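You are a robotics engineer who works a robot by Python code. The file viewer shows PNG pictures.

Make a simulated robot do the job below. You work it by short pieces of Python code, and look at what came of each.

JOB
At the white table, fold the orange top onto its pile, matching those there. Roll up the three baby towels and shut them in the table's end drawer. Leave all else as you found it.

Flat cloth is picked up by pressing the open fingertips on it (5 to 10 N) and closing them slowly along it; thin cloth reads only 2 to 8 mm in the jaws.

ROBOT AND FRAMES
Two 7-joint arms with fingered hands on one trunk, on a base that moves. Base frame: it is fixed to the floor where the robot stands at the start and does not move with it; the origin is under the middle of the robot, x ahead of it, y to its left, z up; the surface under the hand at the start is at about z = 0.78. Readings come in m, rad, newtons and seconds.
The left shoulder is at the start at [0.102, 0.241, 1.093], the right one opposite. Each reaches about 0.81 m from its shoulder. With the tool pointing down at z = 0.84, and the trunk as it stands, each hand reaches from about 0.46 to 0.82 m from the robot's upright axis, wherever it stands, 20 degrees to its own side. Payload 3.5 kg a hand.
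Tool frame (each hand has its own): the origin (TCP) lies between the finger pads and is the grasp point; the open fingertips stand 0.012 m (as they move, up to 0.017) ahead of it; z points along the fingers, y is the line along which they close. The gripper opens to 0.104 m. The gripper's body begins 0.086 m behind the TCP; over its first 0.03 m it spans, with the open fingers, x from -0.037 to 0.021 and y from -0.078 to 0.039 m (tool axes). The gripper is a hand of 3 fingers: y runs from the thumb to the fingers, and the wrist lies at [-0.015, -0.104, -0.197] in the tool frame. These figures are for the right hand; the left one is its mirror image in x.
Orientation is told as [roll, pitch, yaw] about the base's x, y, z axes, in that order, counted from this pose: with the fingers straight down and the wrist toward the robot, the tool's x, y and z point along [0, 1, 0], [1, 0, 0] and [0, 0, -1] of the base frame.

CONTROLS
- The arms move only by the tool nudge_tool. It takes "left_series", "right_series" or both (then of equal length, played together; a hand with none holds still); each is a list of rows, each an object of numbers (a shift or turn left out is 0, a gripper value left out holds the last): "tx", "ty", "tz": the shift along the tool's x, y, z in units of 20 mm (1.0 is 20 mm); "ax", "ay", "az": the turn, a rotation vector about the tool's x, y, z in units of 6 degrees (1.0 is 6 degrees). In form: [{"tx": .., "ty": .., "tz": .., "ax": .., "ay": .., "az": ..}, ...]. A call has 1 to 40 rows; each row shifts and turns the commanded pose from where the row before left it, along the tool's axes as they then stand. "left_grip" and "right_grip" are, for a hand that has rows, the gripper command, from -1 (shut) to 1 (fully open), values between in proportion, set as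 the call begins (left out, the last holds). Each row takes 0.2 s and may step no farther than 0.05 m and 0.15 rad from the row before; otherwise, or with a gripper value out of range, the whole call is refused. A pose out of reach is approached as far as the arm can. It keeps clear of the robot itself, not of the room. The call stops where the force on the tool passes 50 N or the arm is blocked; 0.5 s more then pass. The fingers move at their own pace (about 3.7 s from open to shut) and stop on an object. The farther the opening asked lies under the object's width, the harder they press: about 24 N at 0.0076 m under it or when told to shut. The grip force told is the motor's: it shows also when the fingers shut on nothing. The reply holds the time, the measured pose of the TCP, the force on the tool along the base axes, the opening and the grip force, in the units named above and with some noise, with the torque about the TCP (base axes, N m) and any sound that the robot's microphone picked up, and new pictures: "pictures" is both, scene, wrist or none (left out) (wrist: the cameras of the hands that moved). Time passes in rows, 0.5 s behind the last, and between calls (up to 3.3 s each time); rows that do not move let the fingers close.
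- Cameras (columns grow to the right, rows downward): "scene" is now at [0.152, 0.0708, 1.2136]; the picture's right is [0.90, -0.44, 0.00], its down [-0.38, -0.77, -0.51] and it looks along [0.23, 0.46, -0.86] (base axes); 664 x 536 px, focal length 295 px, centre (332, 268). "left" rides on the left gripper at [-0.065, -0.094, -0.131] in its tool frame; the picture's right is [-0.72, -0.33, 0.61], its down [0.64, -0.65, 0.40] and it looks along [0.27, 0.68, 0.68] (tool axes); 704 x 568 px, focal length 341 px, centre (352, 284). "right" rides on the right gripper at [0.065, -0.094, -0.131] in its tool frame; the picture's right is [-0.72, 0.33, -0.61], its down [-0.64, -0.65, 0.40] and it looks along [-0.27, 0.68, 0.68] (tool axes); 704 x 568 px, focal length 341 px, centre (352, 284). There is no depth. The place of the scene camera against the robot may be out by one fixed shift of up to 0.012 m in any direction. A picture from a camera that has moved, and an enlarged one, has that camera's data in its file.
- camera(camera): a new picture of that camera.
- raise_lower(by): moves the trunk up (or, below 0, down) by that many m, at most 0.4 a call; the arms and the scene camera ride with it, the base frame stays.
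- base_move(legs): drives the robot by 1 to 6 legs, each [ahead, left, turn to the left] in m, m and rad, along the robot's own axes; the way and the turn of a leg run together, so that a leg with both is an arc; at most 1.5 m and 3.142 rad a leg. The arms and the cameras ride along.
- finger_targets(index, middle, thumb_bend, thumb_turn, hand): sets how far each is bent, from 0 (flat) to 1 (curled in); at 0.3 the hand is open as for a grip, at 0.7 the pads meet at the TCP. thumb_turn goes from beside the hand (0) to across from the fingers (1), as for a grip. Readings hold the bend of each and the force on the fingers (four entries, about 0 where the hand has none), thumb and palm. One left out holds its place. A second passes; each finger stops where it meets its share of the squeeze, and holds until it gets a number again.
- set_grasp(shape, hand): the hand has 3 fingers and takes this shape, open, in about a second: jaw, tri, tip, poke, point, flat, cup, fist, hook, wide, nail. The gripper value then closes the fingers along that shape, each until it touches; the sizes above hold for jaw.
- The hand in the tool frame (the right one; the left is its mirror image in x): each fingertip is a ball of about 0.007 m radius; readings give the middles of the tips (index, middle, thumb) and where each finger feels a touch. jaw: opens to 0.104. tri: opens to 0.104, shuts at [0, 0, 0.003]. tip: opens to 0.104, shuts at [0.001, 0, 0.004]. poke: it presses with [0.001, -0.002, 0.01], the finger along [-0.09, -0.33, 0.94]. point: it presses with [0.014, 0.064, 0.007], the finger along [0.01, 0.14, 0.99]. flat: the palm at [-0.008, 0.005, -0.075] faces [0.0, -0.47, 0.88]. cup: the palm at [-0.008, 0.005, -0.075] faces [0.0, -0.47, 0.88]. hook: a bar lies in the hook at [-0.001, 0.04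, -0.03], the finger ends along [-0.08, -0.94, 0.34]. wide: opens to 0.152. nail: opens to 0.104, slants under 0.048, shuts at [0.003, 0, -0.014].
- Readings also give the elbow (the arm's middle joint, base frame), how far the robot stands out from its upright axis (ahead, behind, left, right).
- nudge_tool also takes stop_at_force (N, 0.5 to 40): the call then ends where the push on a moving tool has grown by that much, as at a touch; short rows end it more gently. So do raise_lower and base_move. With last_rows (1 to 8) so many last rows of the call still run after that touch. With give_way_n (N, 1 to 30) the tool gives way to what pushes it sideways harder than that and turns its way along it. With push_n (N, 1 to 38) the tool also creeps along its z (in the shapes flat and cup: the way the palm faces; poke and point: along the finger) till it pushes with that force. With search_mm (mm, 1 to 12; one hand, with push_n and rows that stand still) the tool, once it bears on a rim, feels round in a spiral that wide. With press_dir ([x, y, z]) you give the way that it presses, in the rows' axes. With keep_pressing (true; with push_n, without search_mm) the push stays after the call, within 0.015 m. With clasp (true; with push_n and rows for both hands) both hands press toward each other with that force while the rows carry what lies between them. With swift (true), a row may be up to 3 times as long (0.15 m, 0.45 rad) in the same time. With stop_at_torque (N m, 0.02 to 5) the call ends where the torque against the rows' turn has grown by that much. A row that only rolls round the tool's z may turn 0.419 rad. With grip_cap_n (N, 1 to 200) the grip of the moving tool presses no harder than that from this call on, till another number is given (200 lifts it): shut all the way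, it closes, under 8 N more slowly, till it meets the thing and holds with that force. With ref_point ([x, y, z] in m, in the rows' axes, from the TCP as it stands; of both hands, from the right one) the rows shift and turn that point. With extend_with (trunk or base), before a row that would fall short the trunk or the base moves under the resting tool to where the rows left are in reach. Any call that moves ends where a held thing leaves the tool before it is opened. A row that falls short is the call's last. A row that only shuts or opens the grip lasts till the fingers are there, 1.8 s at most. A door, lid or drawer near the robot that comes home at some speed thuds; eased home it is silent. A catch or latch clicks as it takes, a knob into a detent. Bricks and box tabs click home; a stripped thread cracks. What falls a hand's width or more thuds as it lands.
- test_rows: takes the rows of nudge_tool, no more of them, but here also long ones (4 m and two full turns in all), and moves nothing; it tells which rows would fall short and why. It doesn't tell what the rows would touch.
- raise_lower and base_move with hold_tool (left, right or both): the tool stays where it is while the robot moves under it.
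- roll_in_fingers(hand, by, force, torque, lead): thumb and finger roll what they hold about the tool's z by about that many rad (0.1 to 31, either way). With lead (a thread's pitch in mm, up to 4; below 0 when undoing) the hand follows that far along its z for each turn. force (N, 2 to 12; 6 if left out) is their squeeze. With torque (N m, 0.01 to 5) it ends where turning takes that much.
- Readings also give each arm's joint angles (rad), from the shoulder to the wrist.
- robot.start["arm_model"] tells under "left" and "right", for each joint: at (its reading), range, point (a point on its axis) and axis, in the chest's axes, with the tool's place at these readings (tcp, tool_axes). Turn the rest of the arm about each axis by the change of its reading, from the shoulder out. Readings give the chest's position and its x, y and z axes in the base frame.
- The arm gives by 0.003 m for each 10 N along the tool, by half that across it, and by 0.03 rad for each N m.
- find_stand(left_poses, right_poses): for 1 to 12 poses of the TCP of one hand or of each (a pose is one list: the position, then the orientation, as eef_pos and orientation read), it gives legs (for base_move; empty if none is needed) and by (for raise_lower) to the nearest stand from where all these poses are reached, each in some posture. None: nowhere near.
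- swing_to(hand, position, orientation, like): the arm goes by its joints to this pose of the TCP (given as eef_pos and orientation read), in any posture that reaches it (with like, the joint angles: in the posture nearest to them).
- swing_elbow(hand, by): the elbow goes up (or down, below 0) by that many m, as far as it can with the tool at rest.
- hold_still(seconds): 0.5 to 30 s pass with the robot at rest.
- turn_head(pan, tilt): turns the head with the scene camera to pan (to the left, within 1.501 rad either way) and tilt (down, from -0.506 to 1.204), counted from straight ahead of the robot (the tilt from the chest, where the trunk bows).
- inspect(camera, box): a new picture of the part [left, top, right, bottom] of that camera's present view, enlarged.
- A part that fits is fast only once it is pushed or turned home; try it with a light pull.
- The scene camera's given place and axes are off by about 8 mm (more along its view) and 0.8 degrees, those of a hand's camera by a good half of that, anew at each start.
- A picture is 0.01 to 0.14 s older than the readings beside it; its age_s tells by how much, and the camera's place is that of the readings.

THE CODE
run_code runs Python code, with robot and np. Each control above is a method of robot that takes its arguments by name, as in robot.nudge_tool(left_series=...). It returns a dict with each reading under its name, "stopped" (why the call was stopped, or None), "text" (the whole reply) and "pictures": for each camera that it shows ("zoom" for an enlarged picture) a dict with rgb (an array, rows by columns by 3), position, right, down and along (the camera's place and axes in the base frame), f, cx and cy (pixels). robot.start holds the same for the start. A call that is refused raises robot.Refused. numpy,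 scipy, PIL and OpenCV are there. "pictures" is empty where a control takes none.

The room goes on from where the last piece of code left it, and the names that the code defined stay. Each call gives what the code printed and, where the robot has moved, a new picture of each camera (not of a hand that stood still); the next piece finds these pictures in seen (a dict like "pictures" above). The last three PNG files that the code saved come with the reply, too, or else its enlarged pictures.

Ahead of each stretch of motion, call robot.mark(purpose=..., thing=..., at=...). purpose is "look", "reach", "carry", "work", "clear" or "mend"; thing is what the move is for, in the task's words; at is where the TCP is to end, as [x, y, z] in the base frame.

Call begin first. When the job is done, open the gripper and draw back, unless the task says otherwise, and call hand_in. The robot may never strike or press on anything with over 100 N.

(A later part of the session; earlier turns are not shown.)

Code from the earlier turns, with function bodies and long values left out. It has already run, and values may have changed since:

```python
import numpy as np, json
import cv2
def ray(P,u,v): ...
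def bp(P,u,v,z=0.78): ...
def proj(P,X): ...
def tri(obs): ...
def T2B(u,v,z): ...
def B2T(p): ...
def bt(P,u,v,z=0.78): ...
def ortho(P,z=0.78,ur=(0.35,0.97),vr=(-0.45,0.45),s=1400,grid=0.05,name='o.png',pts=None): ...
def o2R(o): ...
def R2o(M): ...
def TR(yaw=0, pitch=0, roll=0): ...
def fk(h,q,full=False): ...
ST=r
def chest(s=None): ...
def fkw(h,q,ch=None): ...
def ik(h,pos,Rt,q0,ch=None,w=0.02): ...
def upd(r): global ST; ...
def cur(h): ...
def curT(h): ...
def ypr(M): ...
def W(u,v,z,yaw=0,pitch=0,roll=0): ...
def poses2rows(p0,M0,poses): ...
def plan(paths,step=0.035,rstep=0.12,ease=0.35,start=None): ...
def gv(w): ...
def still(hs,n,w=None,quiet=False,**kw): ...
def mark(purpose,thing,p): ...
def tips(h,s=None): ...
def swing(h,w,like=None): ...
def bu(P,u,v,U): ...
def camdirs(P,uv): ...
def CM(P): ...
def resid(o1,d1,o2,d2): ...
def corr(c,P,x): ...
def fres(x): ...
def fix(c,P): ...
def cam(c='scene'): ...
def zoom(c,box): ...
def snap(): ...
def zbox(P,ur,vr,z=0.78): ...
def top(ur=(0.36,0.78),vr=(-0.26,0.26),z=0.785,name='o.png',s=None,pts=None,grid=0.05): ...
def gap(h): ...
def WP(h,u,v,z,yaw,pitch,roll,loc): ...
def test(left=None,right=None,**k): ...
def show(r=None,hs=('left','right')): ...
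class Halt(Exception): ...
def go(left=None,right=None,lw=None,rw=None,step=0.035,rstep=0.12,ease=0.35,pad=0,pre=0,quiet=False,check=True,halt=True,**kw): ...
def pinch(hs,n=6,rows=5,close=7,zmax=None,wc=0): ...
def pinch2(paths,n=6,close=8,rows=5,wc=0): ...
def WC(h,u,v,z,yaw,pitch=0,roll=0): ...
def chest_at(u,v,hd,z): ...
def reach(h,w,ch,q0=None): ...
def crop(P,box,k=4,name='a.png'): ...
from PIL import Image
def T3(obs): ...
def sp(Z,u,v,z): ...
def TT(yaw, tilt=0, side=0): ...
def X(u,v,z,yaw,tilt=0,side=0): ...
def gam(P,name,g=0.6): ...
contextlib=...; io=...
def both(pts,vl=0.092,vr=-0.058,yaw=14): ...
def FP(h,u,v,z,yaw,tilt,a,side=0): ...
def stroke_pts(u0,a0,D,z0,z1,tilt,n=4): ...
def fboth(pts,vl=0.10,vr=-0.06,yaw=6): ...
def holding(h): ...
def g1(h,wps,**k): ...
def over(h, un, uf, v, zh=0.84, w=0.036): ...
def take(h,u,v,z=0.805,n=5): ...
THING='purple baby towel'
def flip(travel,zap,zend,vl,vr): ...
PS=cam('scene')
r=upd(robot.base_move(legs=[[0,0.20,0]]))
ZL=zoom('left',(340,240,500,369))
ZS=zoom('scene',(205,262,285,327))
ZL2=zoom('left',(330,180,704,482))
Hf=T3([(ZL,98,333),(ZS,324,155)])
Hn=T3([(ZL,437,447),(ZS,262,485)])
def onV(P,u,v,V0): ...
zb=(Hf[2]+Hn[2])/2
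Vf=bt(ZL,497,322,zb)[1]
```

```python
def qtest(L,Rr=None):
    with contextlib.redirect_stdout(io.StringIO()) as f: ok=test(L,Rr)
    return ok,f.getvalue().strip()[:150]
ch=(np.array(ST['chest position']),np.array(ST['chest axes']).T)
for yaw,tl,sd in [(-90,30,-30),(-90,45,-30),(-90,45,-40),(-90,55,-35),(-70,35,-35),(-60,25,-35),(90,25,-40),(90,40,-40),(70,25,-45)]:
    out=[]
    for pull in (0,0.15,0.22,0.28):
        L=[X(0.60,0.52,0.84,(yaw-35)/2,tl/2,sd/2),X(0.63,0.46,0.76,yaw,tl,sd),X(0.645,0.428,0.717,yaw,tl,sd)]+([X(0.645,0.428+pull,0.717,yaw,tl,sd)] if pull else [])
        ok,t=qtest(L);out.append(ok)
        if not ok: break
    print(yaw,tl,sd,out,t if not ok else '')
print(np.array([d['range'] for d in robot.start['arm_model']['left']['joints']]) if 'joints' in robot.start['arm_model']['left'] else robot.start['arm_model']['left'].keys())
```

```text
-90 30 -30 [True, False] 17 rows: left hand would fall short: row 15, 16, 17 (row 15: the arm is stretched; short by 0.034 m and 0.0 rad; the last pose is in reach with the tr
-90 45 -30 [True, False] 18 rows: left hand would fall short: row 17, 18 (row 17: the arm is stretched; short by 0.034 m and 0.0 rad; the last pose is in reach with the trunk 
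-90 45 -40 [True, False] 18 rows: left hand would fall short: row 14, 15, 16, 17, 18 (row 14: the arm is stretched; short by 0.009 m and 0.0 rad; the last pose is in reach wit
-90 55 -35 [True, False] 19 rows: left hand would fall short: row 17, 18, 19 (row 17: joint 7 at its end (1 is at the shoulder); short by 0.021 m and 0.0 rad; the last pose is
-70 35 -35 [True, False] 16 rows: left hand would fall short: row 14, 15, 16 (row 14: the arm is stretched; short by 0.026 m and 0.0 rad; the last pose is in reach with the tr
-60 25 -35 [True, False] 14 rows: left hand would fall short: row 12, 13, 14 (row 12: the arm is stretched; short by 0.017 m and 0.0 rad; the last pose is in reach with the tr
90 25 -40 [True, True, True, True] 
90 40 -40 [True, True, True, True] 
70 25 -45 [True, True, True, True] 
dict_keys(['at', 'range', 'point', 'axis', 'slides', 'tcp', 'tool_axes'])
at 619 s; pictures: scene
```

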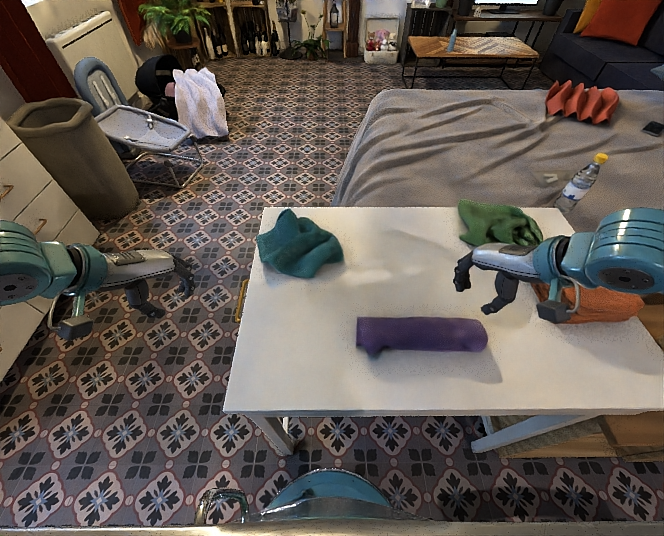

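```python
MH=TT(90,20,-38);pH=T2B(0.65,0.428,0.7167)+MH[:,2]*0.008
pre=(pH-MH[:,2]*0.05,MH)
mark('reach','end drawer',B2T(pH))
go([X(0.57,0.505,0.87,25,8,-15),(pH-MH[:,2]*0.10,TT(75,18,-33)),pre],None,lw=0.032,step=0.03)
print([B2T(t).round(3) for t in tips('left')])
PL=cam('left')
im=PL['rgb'].copy()
for u in (0.60,0.65,0.716):
    q=proj(PL,T2B(u,0.428,0.7167));cv2.circle(im,(int(q[0]),int(q[1])),3,(255,0,0),-1)
Image.fromarray(im).save('a.png')
```

```text
t 623.8 stopped: None
  left [0.6361 0.4524 0.7482] ypr [ 90.4 -38.2 -19.8] F [ 3.9 -1.7 -1. ] w 0.0323 gf 0.1 gap [0.047  0.0478] q [ 0.86  0.78 -1.17  1.52  0.8  -1.12  2.56]
[array([0.643, 0.469, 0.732]), array([0.628, 0.466, 0.728]), array([0.637, 0.432, 0.76 ])]
at 624 s; pictures: scene, left, a.png
```

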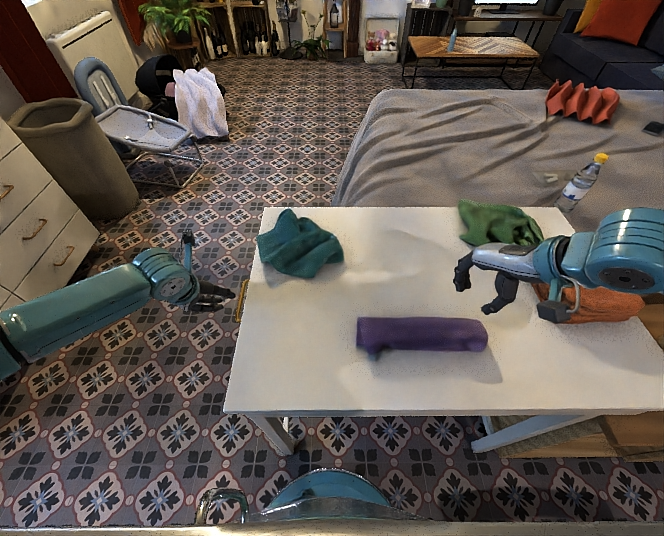

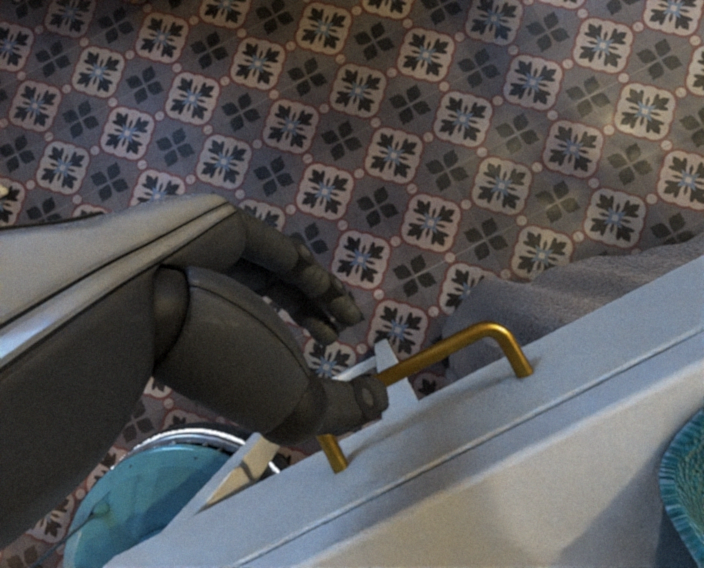

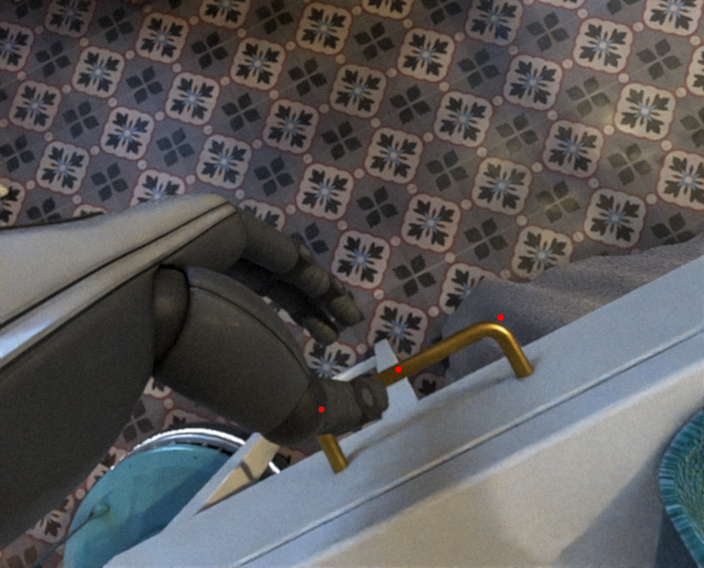

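```python
mark('reach','end drawer',B2T(pH))
r=go([(pH,MH)],None,step=0.012,stop_at_force=8)
if not r['stopped']:
    still(['left'],6,w=0)
    mark('work','end drawer',B2T(pH)+[0,0.05,0])
    r=go([(pH+T2B(0,0.05,0),MH)],None,step=0.008,stop_at_force=25)
```

```text
t 626.2 stopped: None
  left [0.6527 0.4235 0.7103] ypr [ 89.6 -37.8 -20.3] F [0.  0.  0.3] w 0.0323 gf 0.0 gap [0.047  0.0478] q [ 0.85  0.62 -1.19  1.33  0.74 -1.06  2.54]
t 628.4 stopped: None
  left [0.6525 0.4213 0.7074] ypr [ 89.7 -37.8 -20.1] F [ 0.8 -2.8 -1.7] w 0.0 gf 24.8 gap [0.0163 0.015 ] q [ 0.85  0.61 -1.19  1.32  0.74 -1.06  2.54]
t 630.9 stopped: None
  left [0.6526 0.473  0.7081] ypr [ 89.9 -37.8 -19.9] F [ 3.1 -3.8 -8.2] w 0.0 gf 23.8 gap [0.0155 0.0158] q [ 0.84  0.71 -1.18  1.3   0.82 -1.    2.43]
at 631 s; pictures: scene, left
```

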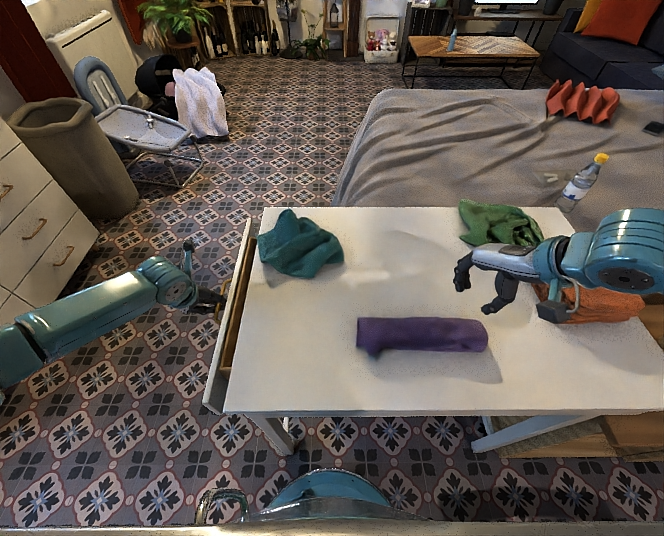

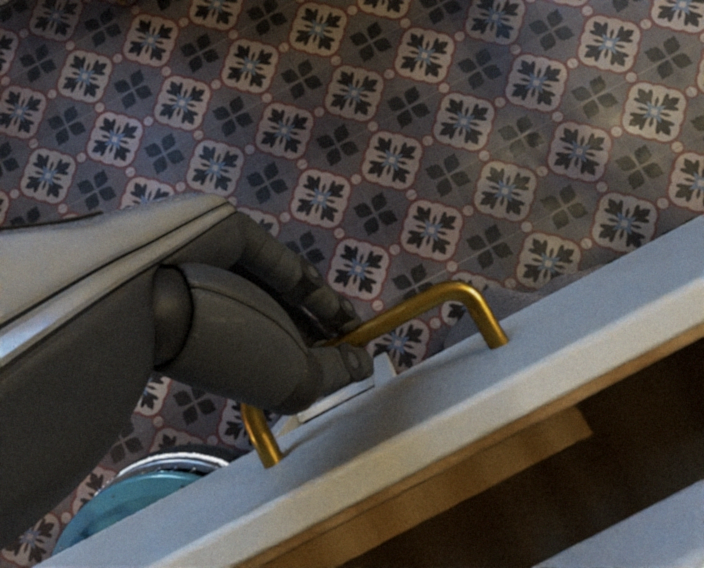

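```python
p,M=cur('left');q=B2T(p)
mark('work','end drawer',(0.652,0.70,0.7065))
r=go([(T2B(0.652,0.50,0.7068),MH),(T2B(0.652,0.705,0.7068),MH)],None,step=0.012,ease=0.1,stop_at_force=14)
```

```text
t 640.6 stopped: None
  left [0.6517 0.7043 0.7073] ypr [ 90.3 -38.1 -19.8] F [ 1.4 -2.8 -5.7] w 0.0 gf 23.8 gap [0.0152 0.0155] q [ 0.89  0.77 -0.98  0.57  1.38 -0.84  1.43]
at 641 s; pictures: scene, left
```

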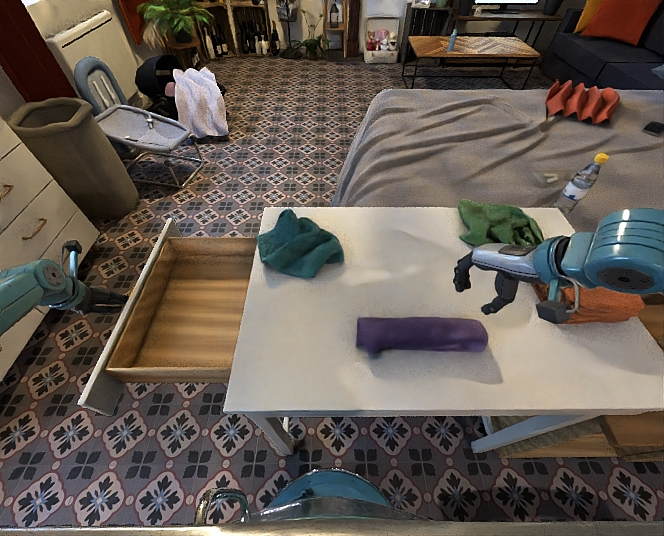

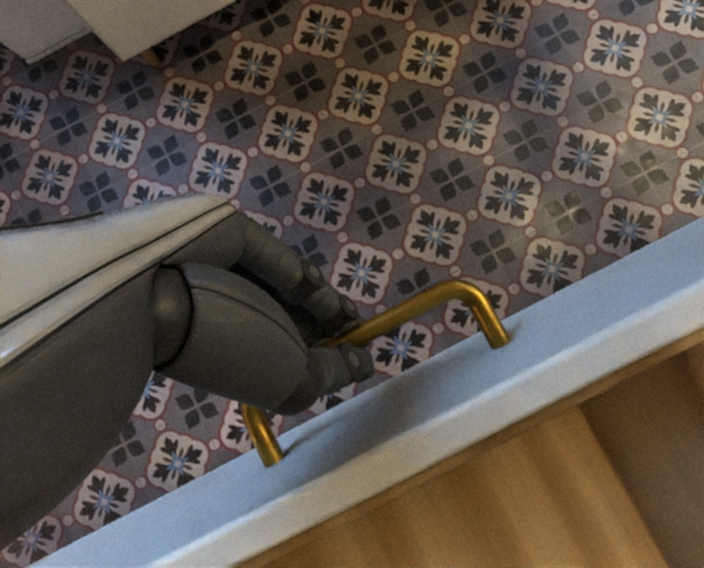

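```python
ZS=zoom('scene',(60,205,320,415));gam(ZS,'a.png',0.8)
k=664/260
def sz(px,py): return ((px-60)*k,(py-205)*k)
print(qtest([(T2B(0.652,0.73,0.7068),MH)]))
```

```text
(False, '1 rows: left hand would fall short: row 1 (row 1: the arm is stretched; short by 0.006 m and 0.0 rad; the last pose is in reach with the trunk moved b')
at 641 s; pictures: scene, a.png
```

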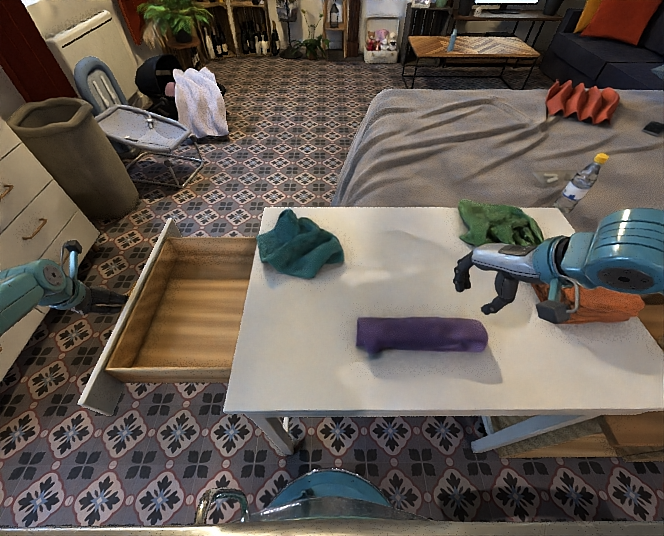

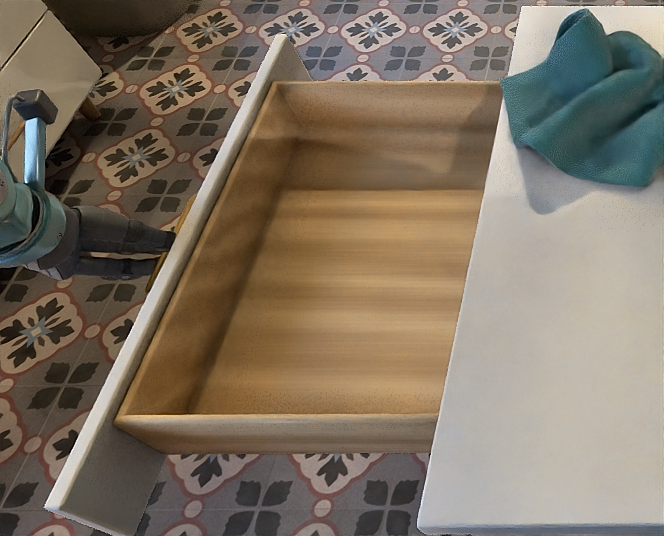

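```python
print('front panel top corners',bt(ZS,45,507,0.7645).round(3),bt(ZS,277,36,0.7645).round(3),bt(ZS,287,35,0.7645).round(3),bt(ZS,56,511,0.7645).round(3))
Vb=(bt(ZS,287,35,0.7645)[1]+bt(ZS,56,511,0.7645)[1])/2
print('box top outer corners',onV(ZS,272,81,Vb),onV(ZS,115,422,Vb))
zt=(onV(ZS,272,81,Vb)[2]+onV(ZS,115,422,Vb)[2])/2
print('inner top corners',bt(ZS,278,85,zt).round(3),bt(ZS,127,414,zt).round(3))
Vi=bt(ZS,127,414,zt)[1]
print('floor',onV(ZS,283,188,Vi),onV(ZS,190,412,Vi), 'outer bottom',onV(ZS,166,453,Vb))
```

```text
front panel top corners [0.404 0.669 0.764] [0.901 0.668 0.764] [0.902 0.658 0.764] [0.401 0.659 0.764]
box top outer corners [0.8409 0.6585 0.7535] [0.4705 0.6585 0.7493]
inner top corners [0.837 0.652 0.751] [0.476 0.65  0.751]
floor [0.7535 0.6505 0.6757] [0.5046 0.6505 0.6774] outer bottom [0.4698 0.6585 0.6746]
at 641 s; pictures: none, as the robot has not moved
```

```python
mark('work','end drawer',(0.652,0.72,0.7068))
r=go([(T2B(0.652,0.72,0.7068),MH)],None,step=0.008,stop_at_force=14)
mark('clear','end drawer',(0.63,0.74,0.76))
still(['left'],4,w=0.032,quiet=True)
p,M=cur('left')
L=[(p-M[:,2]*0.035,M),X(0.61,0.71,0.81,80,15,-25),X(0.56,0.52,0.90,45,5,-8),X(0.53,0.22,0.90,5,0,0),X(0.523,0.024,0.855,-6,0)]
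r0=cur('right');Rr=[r0,X(0.54,-0.08,0.92,28,-3),X(0.56,-0.16,0.925,26,-3),X(0.57,-0.23,0.93,24,0),X(0.57,-0.24,0.93,24,0)]
if test(L,Rr):
    mark('reach',THING,(0.523,0.024,0.855))
    go(L,Rr,lw=None,step=0.035,halt=False)
```

```text
t 641.7 stopped: None
  left [0.6517 0.7202 0.7071] ypr [ 90.2 -38.1 -19.9] F [ 1.3 -2.6 -4.1] w 0.0 gf 24.1 gap [0.0155 0.0155] q [ 0.95  0.7  -0.94  0.35  1.42 -0.84  1.25]
28 rows: every row is in reach
t 651.2 stopped: None
  left [0.5154 0.0284 0.8559] ypr [-6.3  1.   0.3] F [-4.4  1.9  2. ] w 0.0306 gf 0.1 gap [0.0477 0.0482] q [ 1.14 -0.27 -1.58  1.4   0.35 -1.6   1.53]
  right [ 0.5702 -0.2406  0.9302] ypr [24.2 -0.1  0.1] F [ 0.4  0.1 -0.9] w 0.0391 gf 0.1 gap [0.0525 0.0534] q [ 1.24  1.52 -1.35  1.77  1.65 -0.72 -0.24]
at 651 s; pictures: scene, right, left
```

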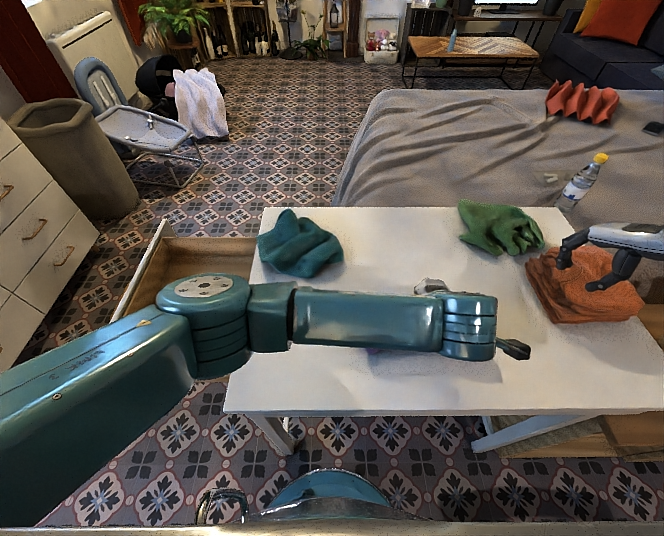

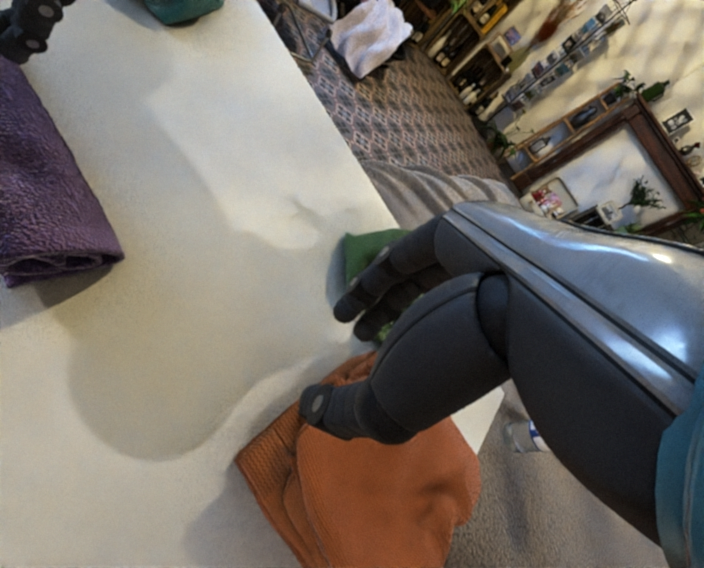

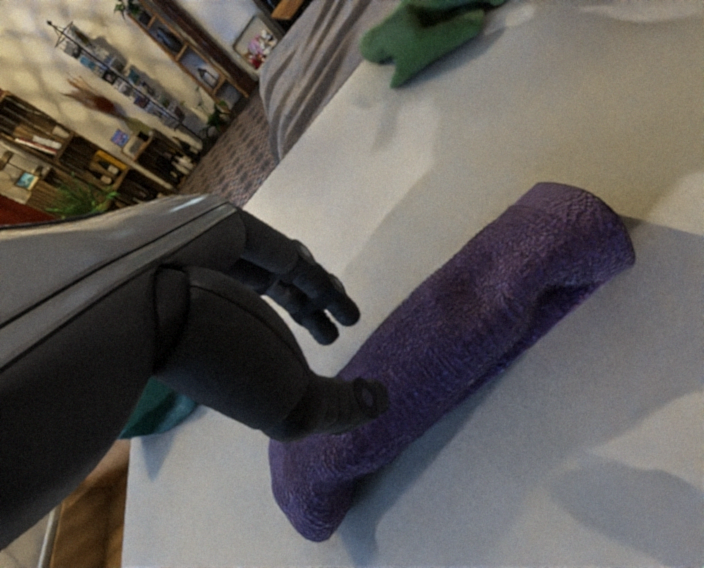

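```python
mark('reach',THING,(0.522,0.022,0.806))
go([X(0.522,0.023,0.845,-4,0),X(0.522,0.022,0.806,-3,0)],None,lw=0.08,step=0.007,pre=2,quiet=False)
print([B2T(t).round(3) for t in tips('left')])
gam(cam('left'),'a.png',0.8)
still(['left'],14,w=0)
```

```text
t 654.3 stopped: None
  left [0.5217 0.0222 0.8056] ypr [-3.3 -0.5  0.2] F [-4.6  1.5  2.2] w 0.0826 gf 0.1 gap [0.0941 0.0953] q [ 1.06 -0.32 -1.61  1.2   0.3  -1.48  1.55]
[array([0.568, 0.013, 0.801]), array([0.57 , 0.031, 0.802]), array([0.475, 0.025, 0.803])]
t 660.3 stopped: None
  left [0.5219 0.022  0.8064] ypr [-3.4 -0.4  0.1] F [-3.9  1.6  4. ] w 0.0 gf 24.3 gap [0.0215 0.0239] q [ 1.06 -0.32 -1.61  1.2   0.3  -1.48  1.55]
at 660 s; pictures: scene, left, a.png
```

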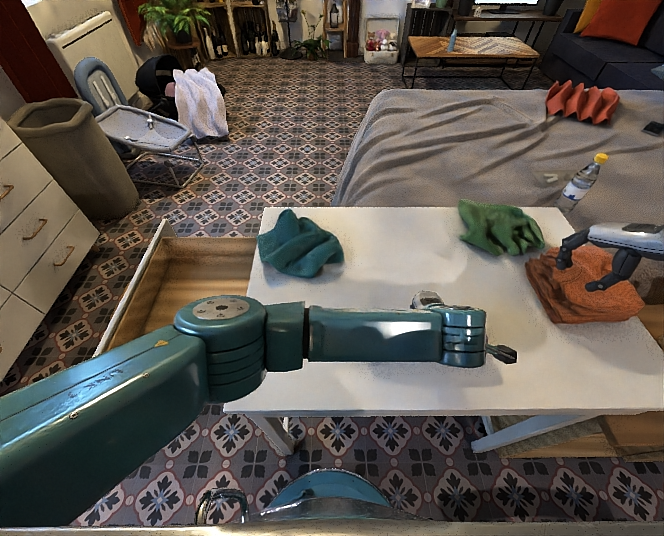

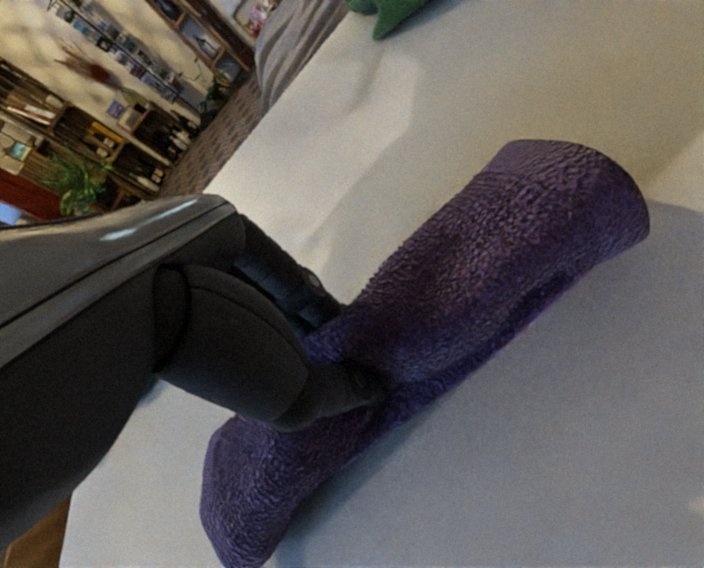

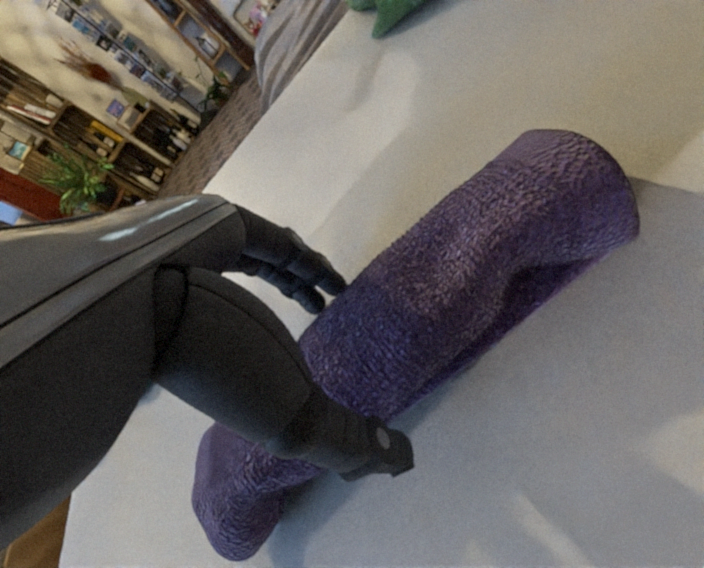

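```python
mark('carry',THING,(0.69,0.535,0.84))
go([X(0.522,0.03,0.85,-3,0),X(0.535,0.16,0.90,-2,0),X(0.57,0.42,0.90,0,0),X(0.64,0.53,0.875,0,2),X(0.69,0.535,0.83,0,5)],None,step=0.028)
gam(zoom('scene',(90,190,300,360)),'a.png',0.7)
```

```text
t 666.0 stopped: None
  left [0.6877 0.536  0.8286] ypr [0.2 5.1 0.2] F [-4.3  1.   1. ] w 0.0 gf 23.8 gap [0.0223 0.0239] q [ 1.12  0.99 -1.4   1.57  0.64 -0.73  0.96]
at 667 s; pictures: scene, left, a.png
```

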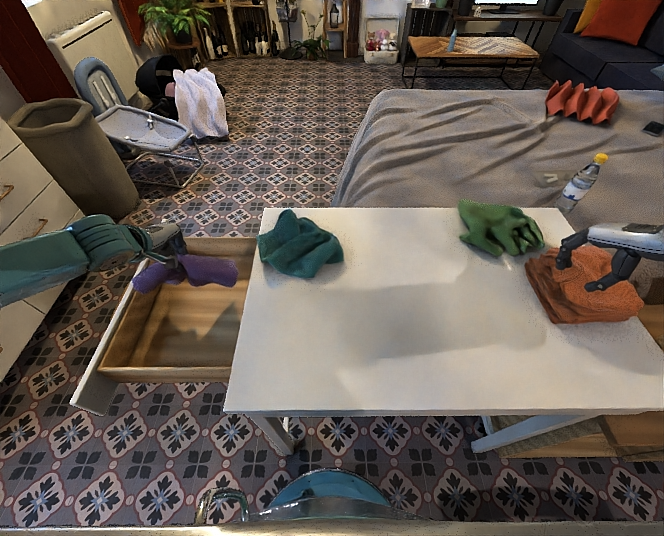

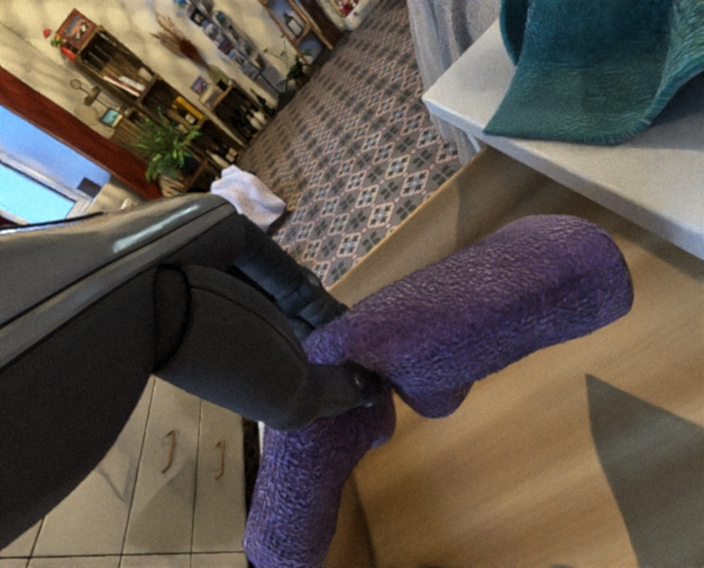

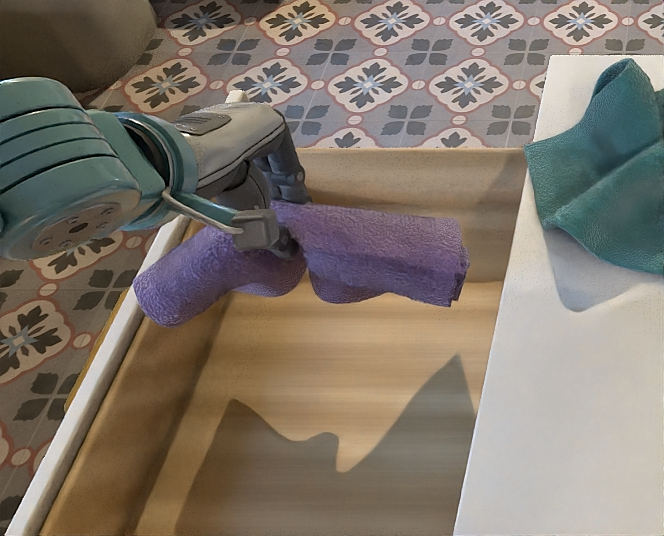

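```python
mark('carry',THING,(0.75,0.53,0.706))
go([X(0.692,0.53,0.78,0,6),X(0.70,0.528,0.745,0,7),X(0.73,0.528,0.718,0,7)],None,step=0.015,quiet=True)
go([X(0.75,0.528,0.705,0,6)],None,step=0.008,stop_at_force=5)
gam(zoom('scene',(90,190,300,360)),'a.png',0.7)
```

```text
t 671.5 stopped: None
  left [0.75   0.5279 0.7056] ypr [-0.   6.4 -0.1] F [-0.3  0.3  0.7] w 0.0 gf 23.6 gap [0.0223 0.0253] q [ 1.08  0.54 -1.56  0.75  0.8  -0.29  0.78]
at 672 s; pictures: scene, left, a.png
```

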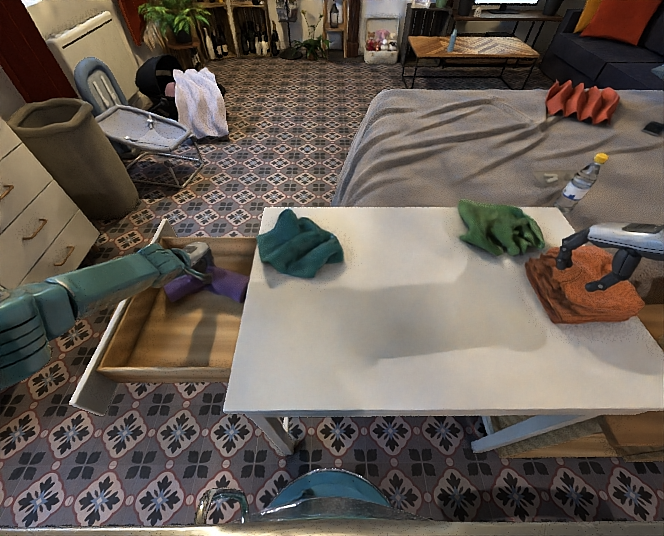

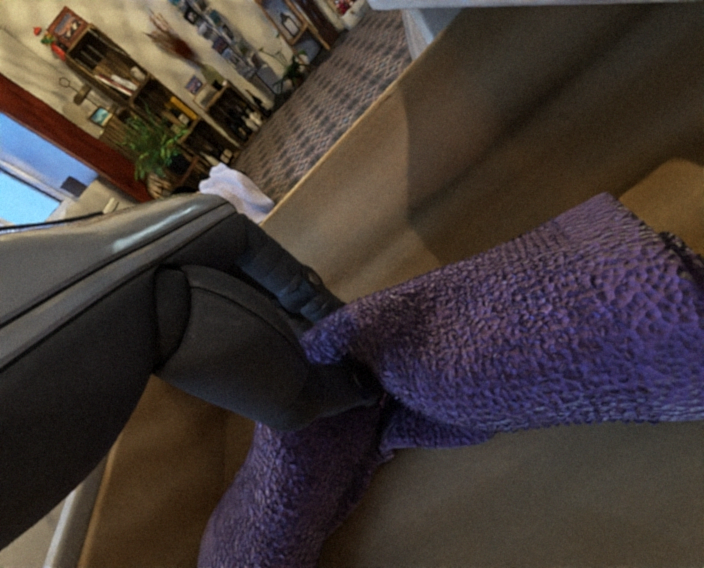

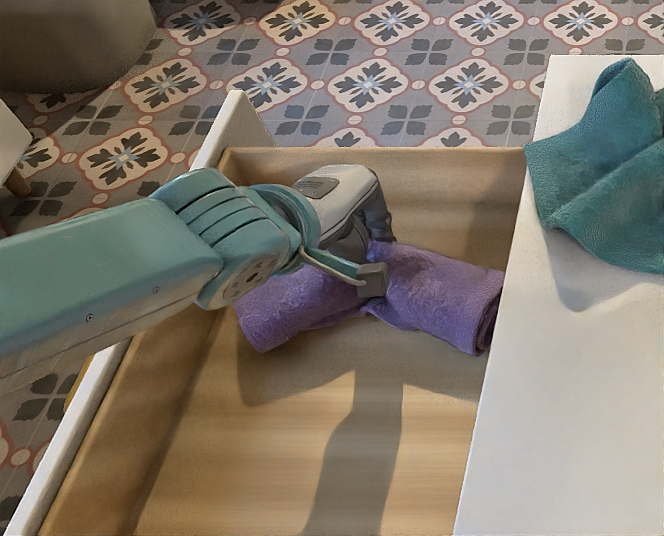

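```python
mark('carry',THING,(0.718,0.528,0.706))
go([X(0.718,0.528,0.706,0,3)],None,step=0.01,quiet=True)
mark('clear',THING,(0.66,0.52,0.84))
still(['left'],10,w=0.072,quiet=True)
go([X(0.716,0.528,0.77,0,3),X(0.66,0.52,0.85,-5,2),X(0.60,0.50,0.89,-15,0)],None,step=0.03,halt=False)
gam(zoom('scene',(120,220,280,349)),'a.png',0.7)
```

```text
t 677.8 stopped: None
  left [0.6003 0.4995 0.8904] ypr [-14.7  -0.1   0. ] F [-0.1  0.8  0. ] w 0.0724 gf 0.0 gap [0.0872 0.0876] q [ 1.32  1.21 -1.53  1.98  0.88 -0.82  0.76]
at 678 s; pictures: scene, left, a.png
```

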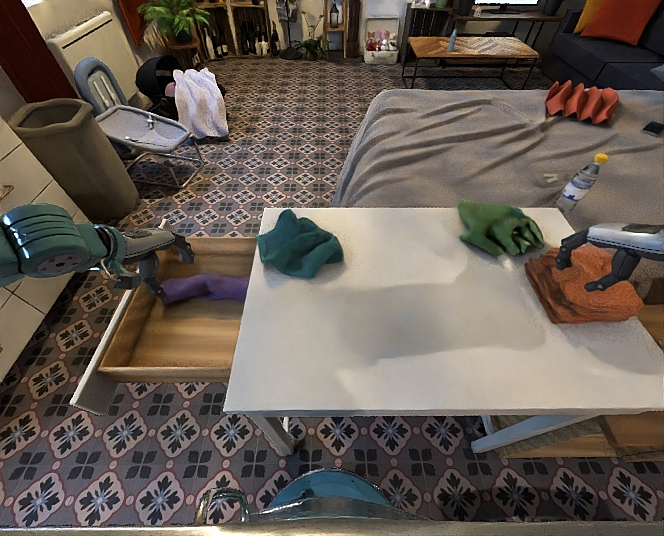

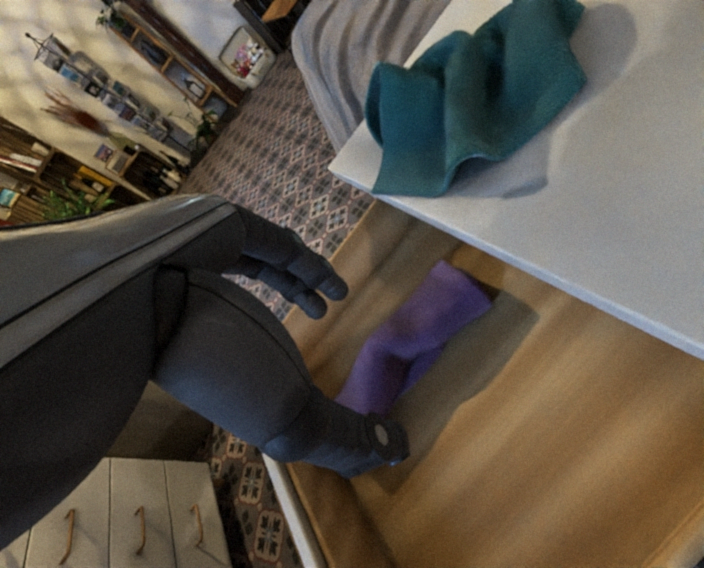

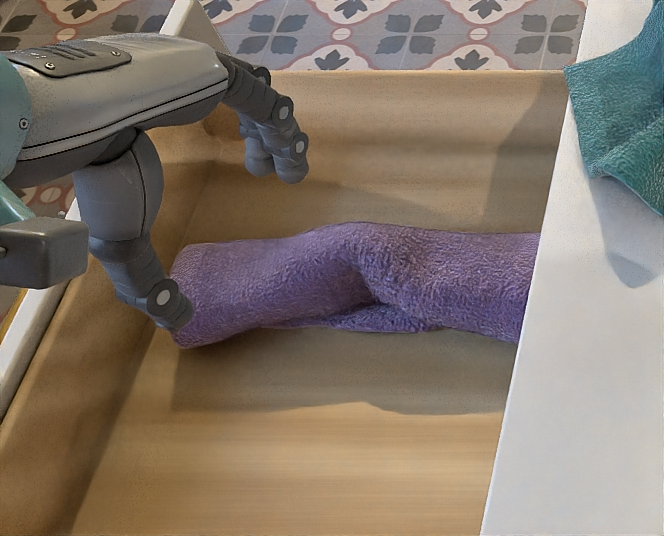

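```python
THING='teal baby towel'
Z=top((0.62,0.95),(0.10,0.44),0.795)
ZL=zoom('left',(340,0,600,210));gam(ZL,'a.png',0.6)
gam(Z,'b.png',0.6)
```

```text
at 678 s; pictures: o.png, a.png, b.png
```

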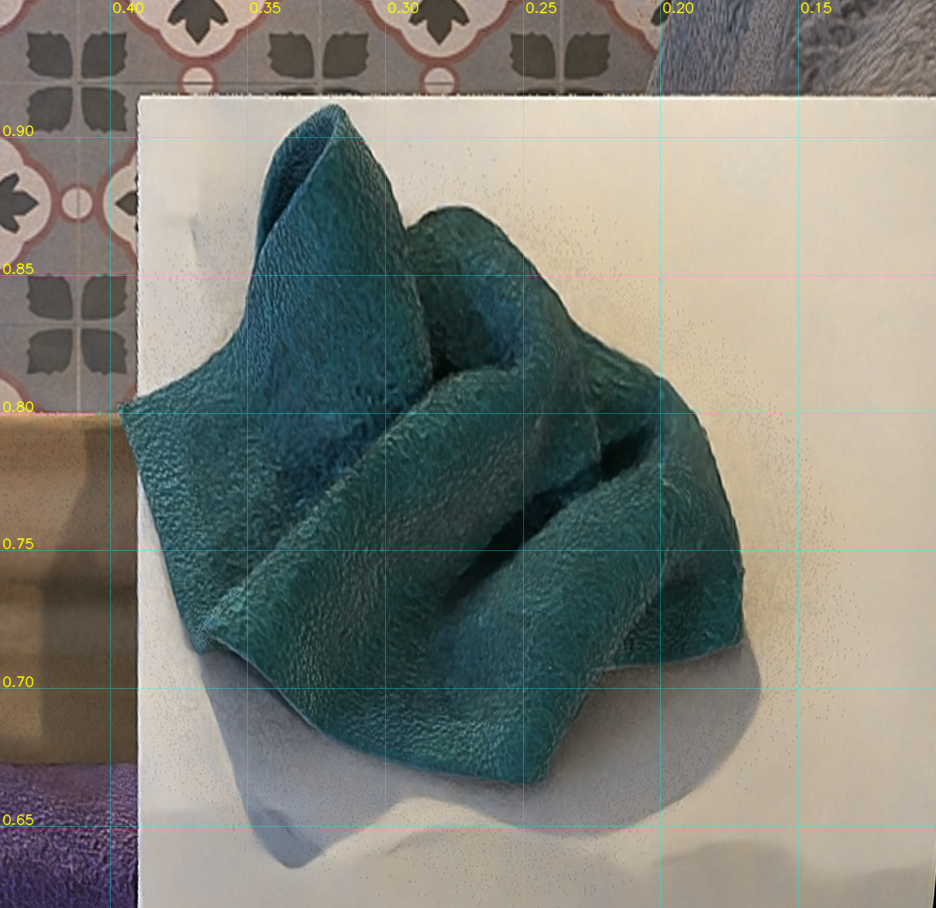

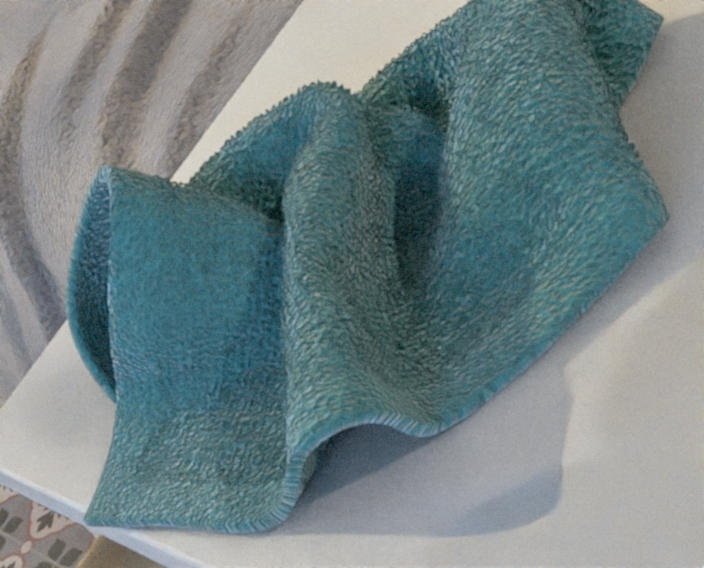

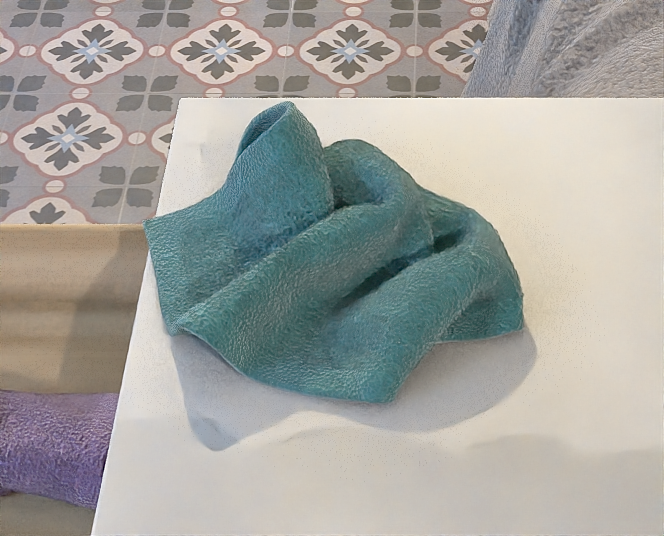

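```python
C1=T3([(Z,143,220),(ZL,86,524)]);C2=T3([(Z,394,402),(ZL,668,217)]);Hh=T3([(Z,185,329),(ZL,345,425)]);E3=T3([(Z,523,328),(ZL,662,18)])
def both_test(L,Rr):
    ok,t=qtest(L,Rr);return ok,(t if not ok else '')
for (ul,vl,yl,tl,sl),(ur,vr,yr,tr,sr) in [((0.78,0.348,-60,0,0),(0.708,0.283,0,0,0)),((0.78,0.348,-60,8,-4),(0.708,0.283,0,8,4)),((0.78,0.348,-60,14,-6),(0.708,0.283,5,12,6))]:
    L=[X(ul-0.02,vl+0.03,0.87,yl,tl,sl),X(ul,vl,0.795,yl,tl,sl)];Rr=[X(ur-0.03,vr-0.04,0.87,yr,tr,sr),X(ur,vr,0.795,yr,tr,sr)]
    print(both_test(L,None),both_test(None,Rr),both_test(L,Rr))
```

```text
[0.81   0.3994 0.7871] [array([0.6, 1.2]), array([-1.7, -0.6])]
[0.6732 0.2425 0.7863] [array([-0. , -0.9]), array([1.5, 0.8])]
[0.6895 0.3515 0.8259] [array([0.6, 3.5]), array([-5.8, -3. ])]
[0.7223 0.1706 0.7899] [array([-0.1, -0.6]), array([0.9, 0.5])]
(False, '10 rows: left hand would fall short: row 9, 10 (row 9: the arm is stretched; short by 0.027 m and 0.0 rad; the last pose is in reach with the trunk mo') (True, '') (False, '19 rows: left hand would fall short: row 18, 19 (row 18: the arm is stretched; short by 0.028 m and 0.0 rad; the last pose is in reach with the trunk ')
(False, '10 rows: left hand would fall short: row 10 (row 10: the arm is stretched; short by 0.01 m and 0.0 rad; the last pose is in reach with the trunk moved') (True, '') (False, '19 rows: left hand would fall short: row 19 (row 19: the arm is stretched; short by 0.01 m and 0.0 rad; the last pose is in reach with the trunk moved')
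(True, '') (True, '') (True, '')
at 678 s; pictures: scene
```

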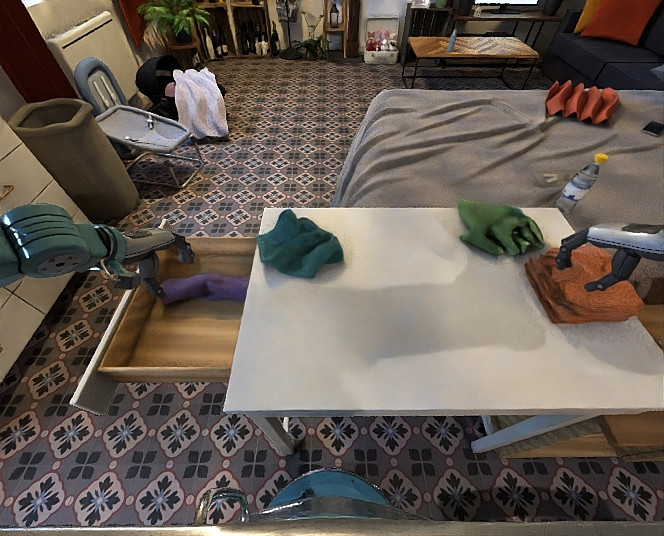

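```python
mark('reach',THING,(0.785,0.348,0.82))
r=upd(robot.base_move(legs=[[0.045,0,0]]));print(r['stopped'],B2T(np.r_[r['robot x, y, heading'][:2],0]).round(3),r['robot x, y, heading'][2])
L=[X(0.74,0.41,0.895,-48,0,-2),X(0.783,0.352,0.865,-62,1,-2),X(0.785,0.348,0.835,-62,1,-2)];Rr=[X(0.64,0.05,0.92,12,0,0),X(0.705,0.255,0.875,0,1,2),X(0.716,0.277,0.835,0,1,2)]
print(both_test(L+[X(0.785,0.348,0.794,-62,1,-2)],Rr+[X(0.716,0.277,0.794,0,1,2)]))
```

```text
None [0.149 0.201 0.   ] 0.426
(True, '')
at 679 s; pictures: scene, right, left
```

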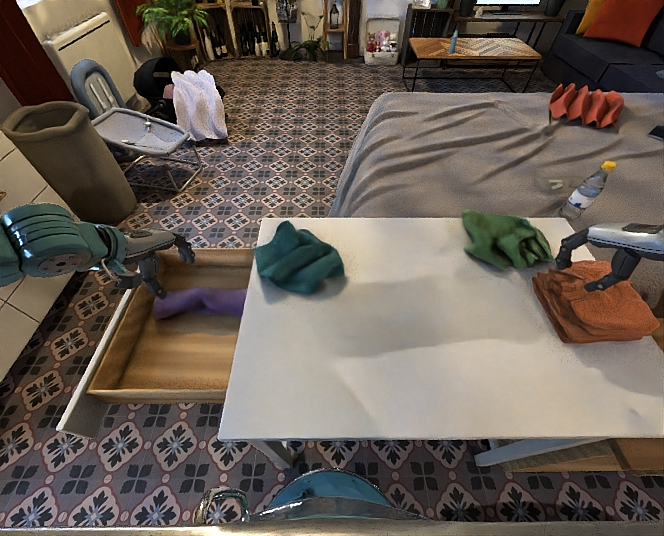

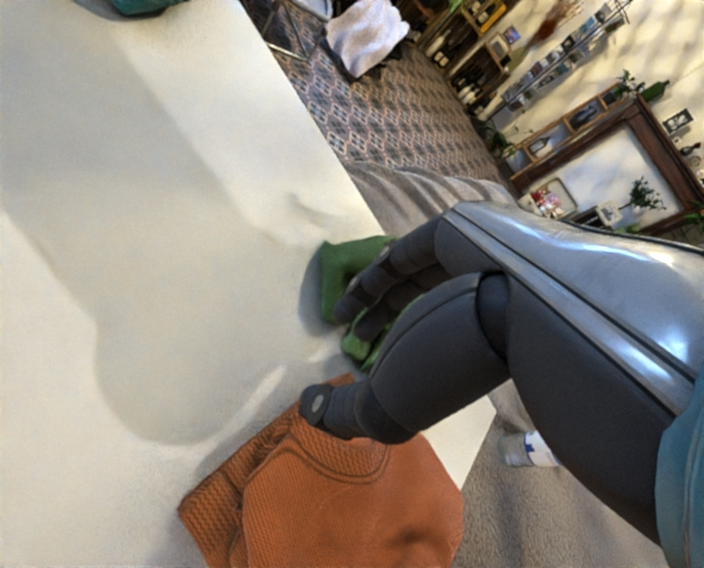

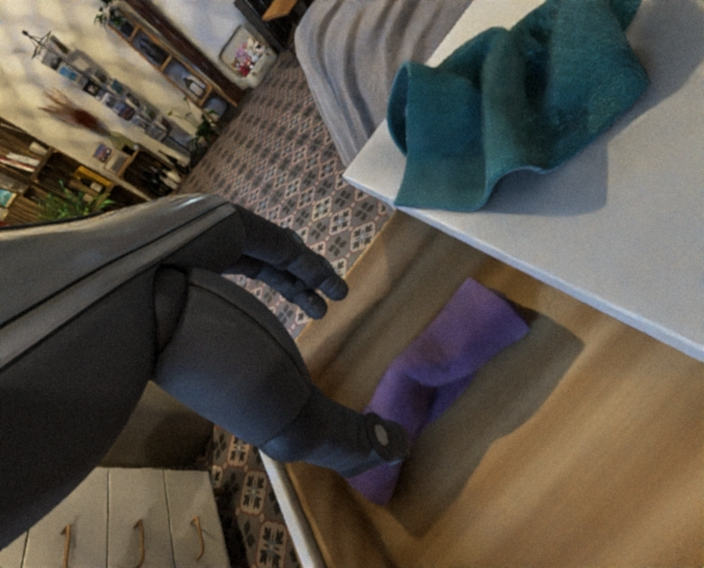

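```python
mark('reach',THING,(0.785,0.348,0.795))
go(L,Rr,lw=0.033,rw=0.033,step=0.035)
```

```text
t 683.0 stopped: None
  left [0.7848 0.3482 0.8351] ypr [-62.1   2.3  -0.2] F [-2.8  0.8  1. ] w 0.0326 gf 0.1 gap [0.0474 0.0491] q [ 1.3   0.38 -1.35  0.76  1.83 -0.88 -0.97]
  right [0.7147 0.2773 0.8352] ypr [0.1 0.8 2. ] F [-0.3 -0.2 -0.6] w 0.0316 gf 0.1 gap [0.0465 0.048 ] q [ 1.25 -0.06 -1.53  1.12  0.5  -1.22  1.38]
at 683 s; pictures: scene, right, left
```

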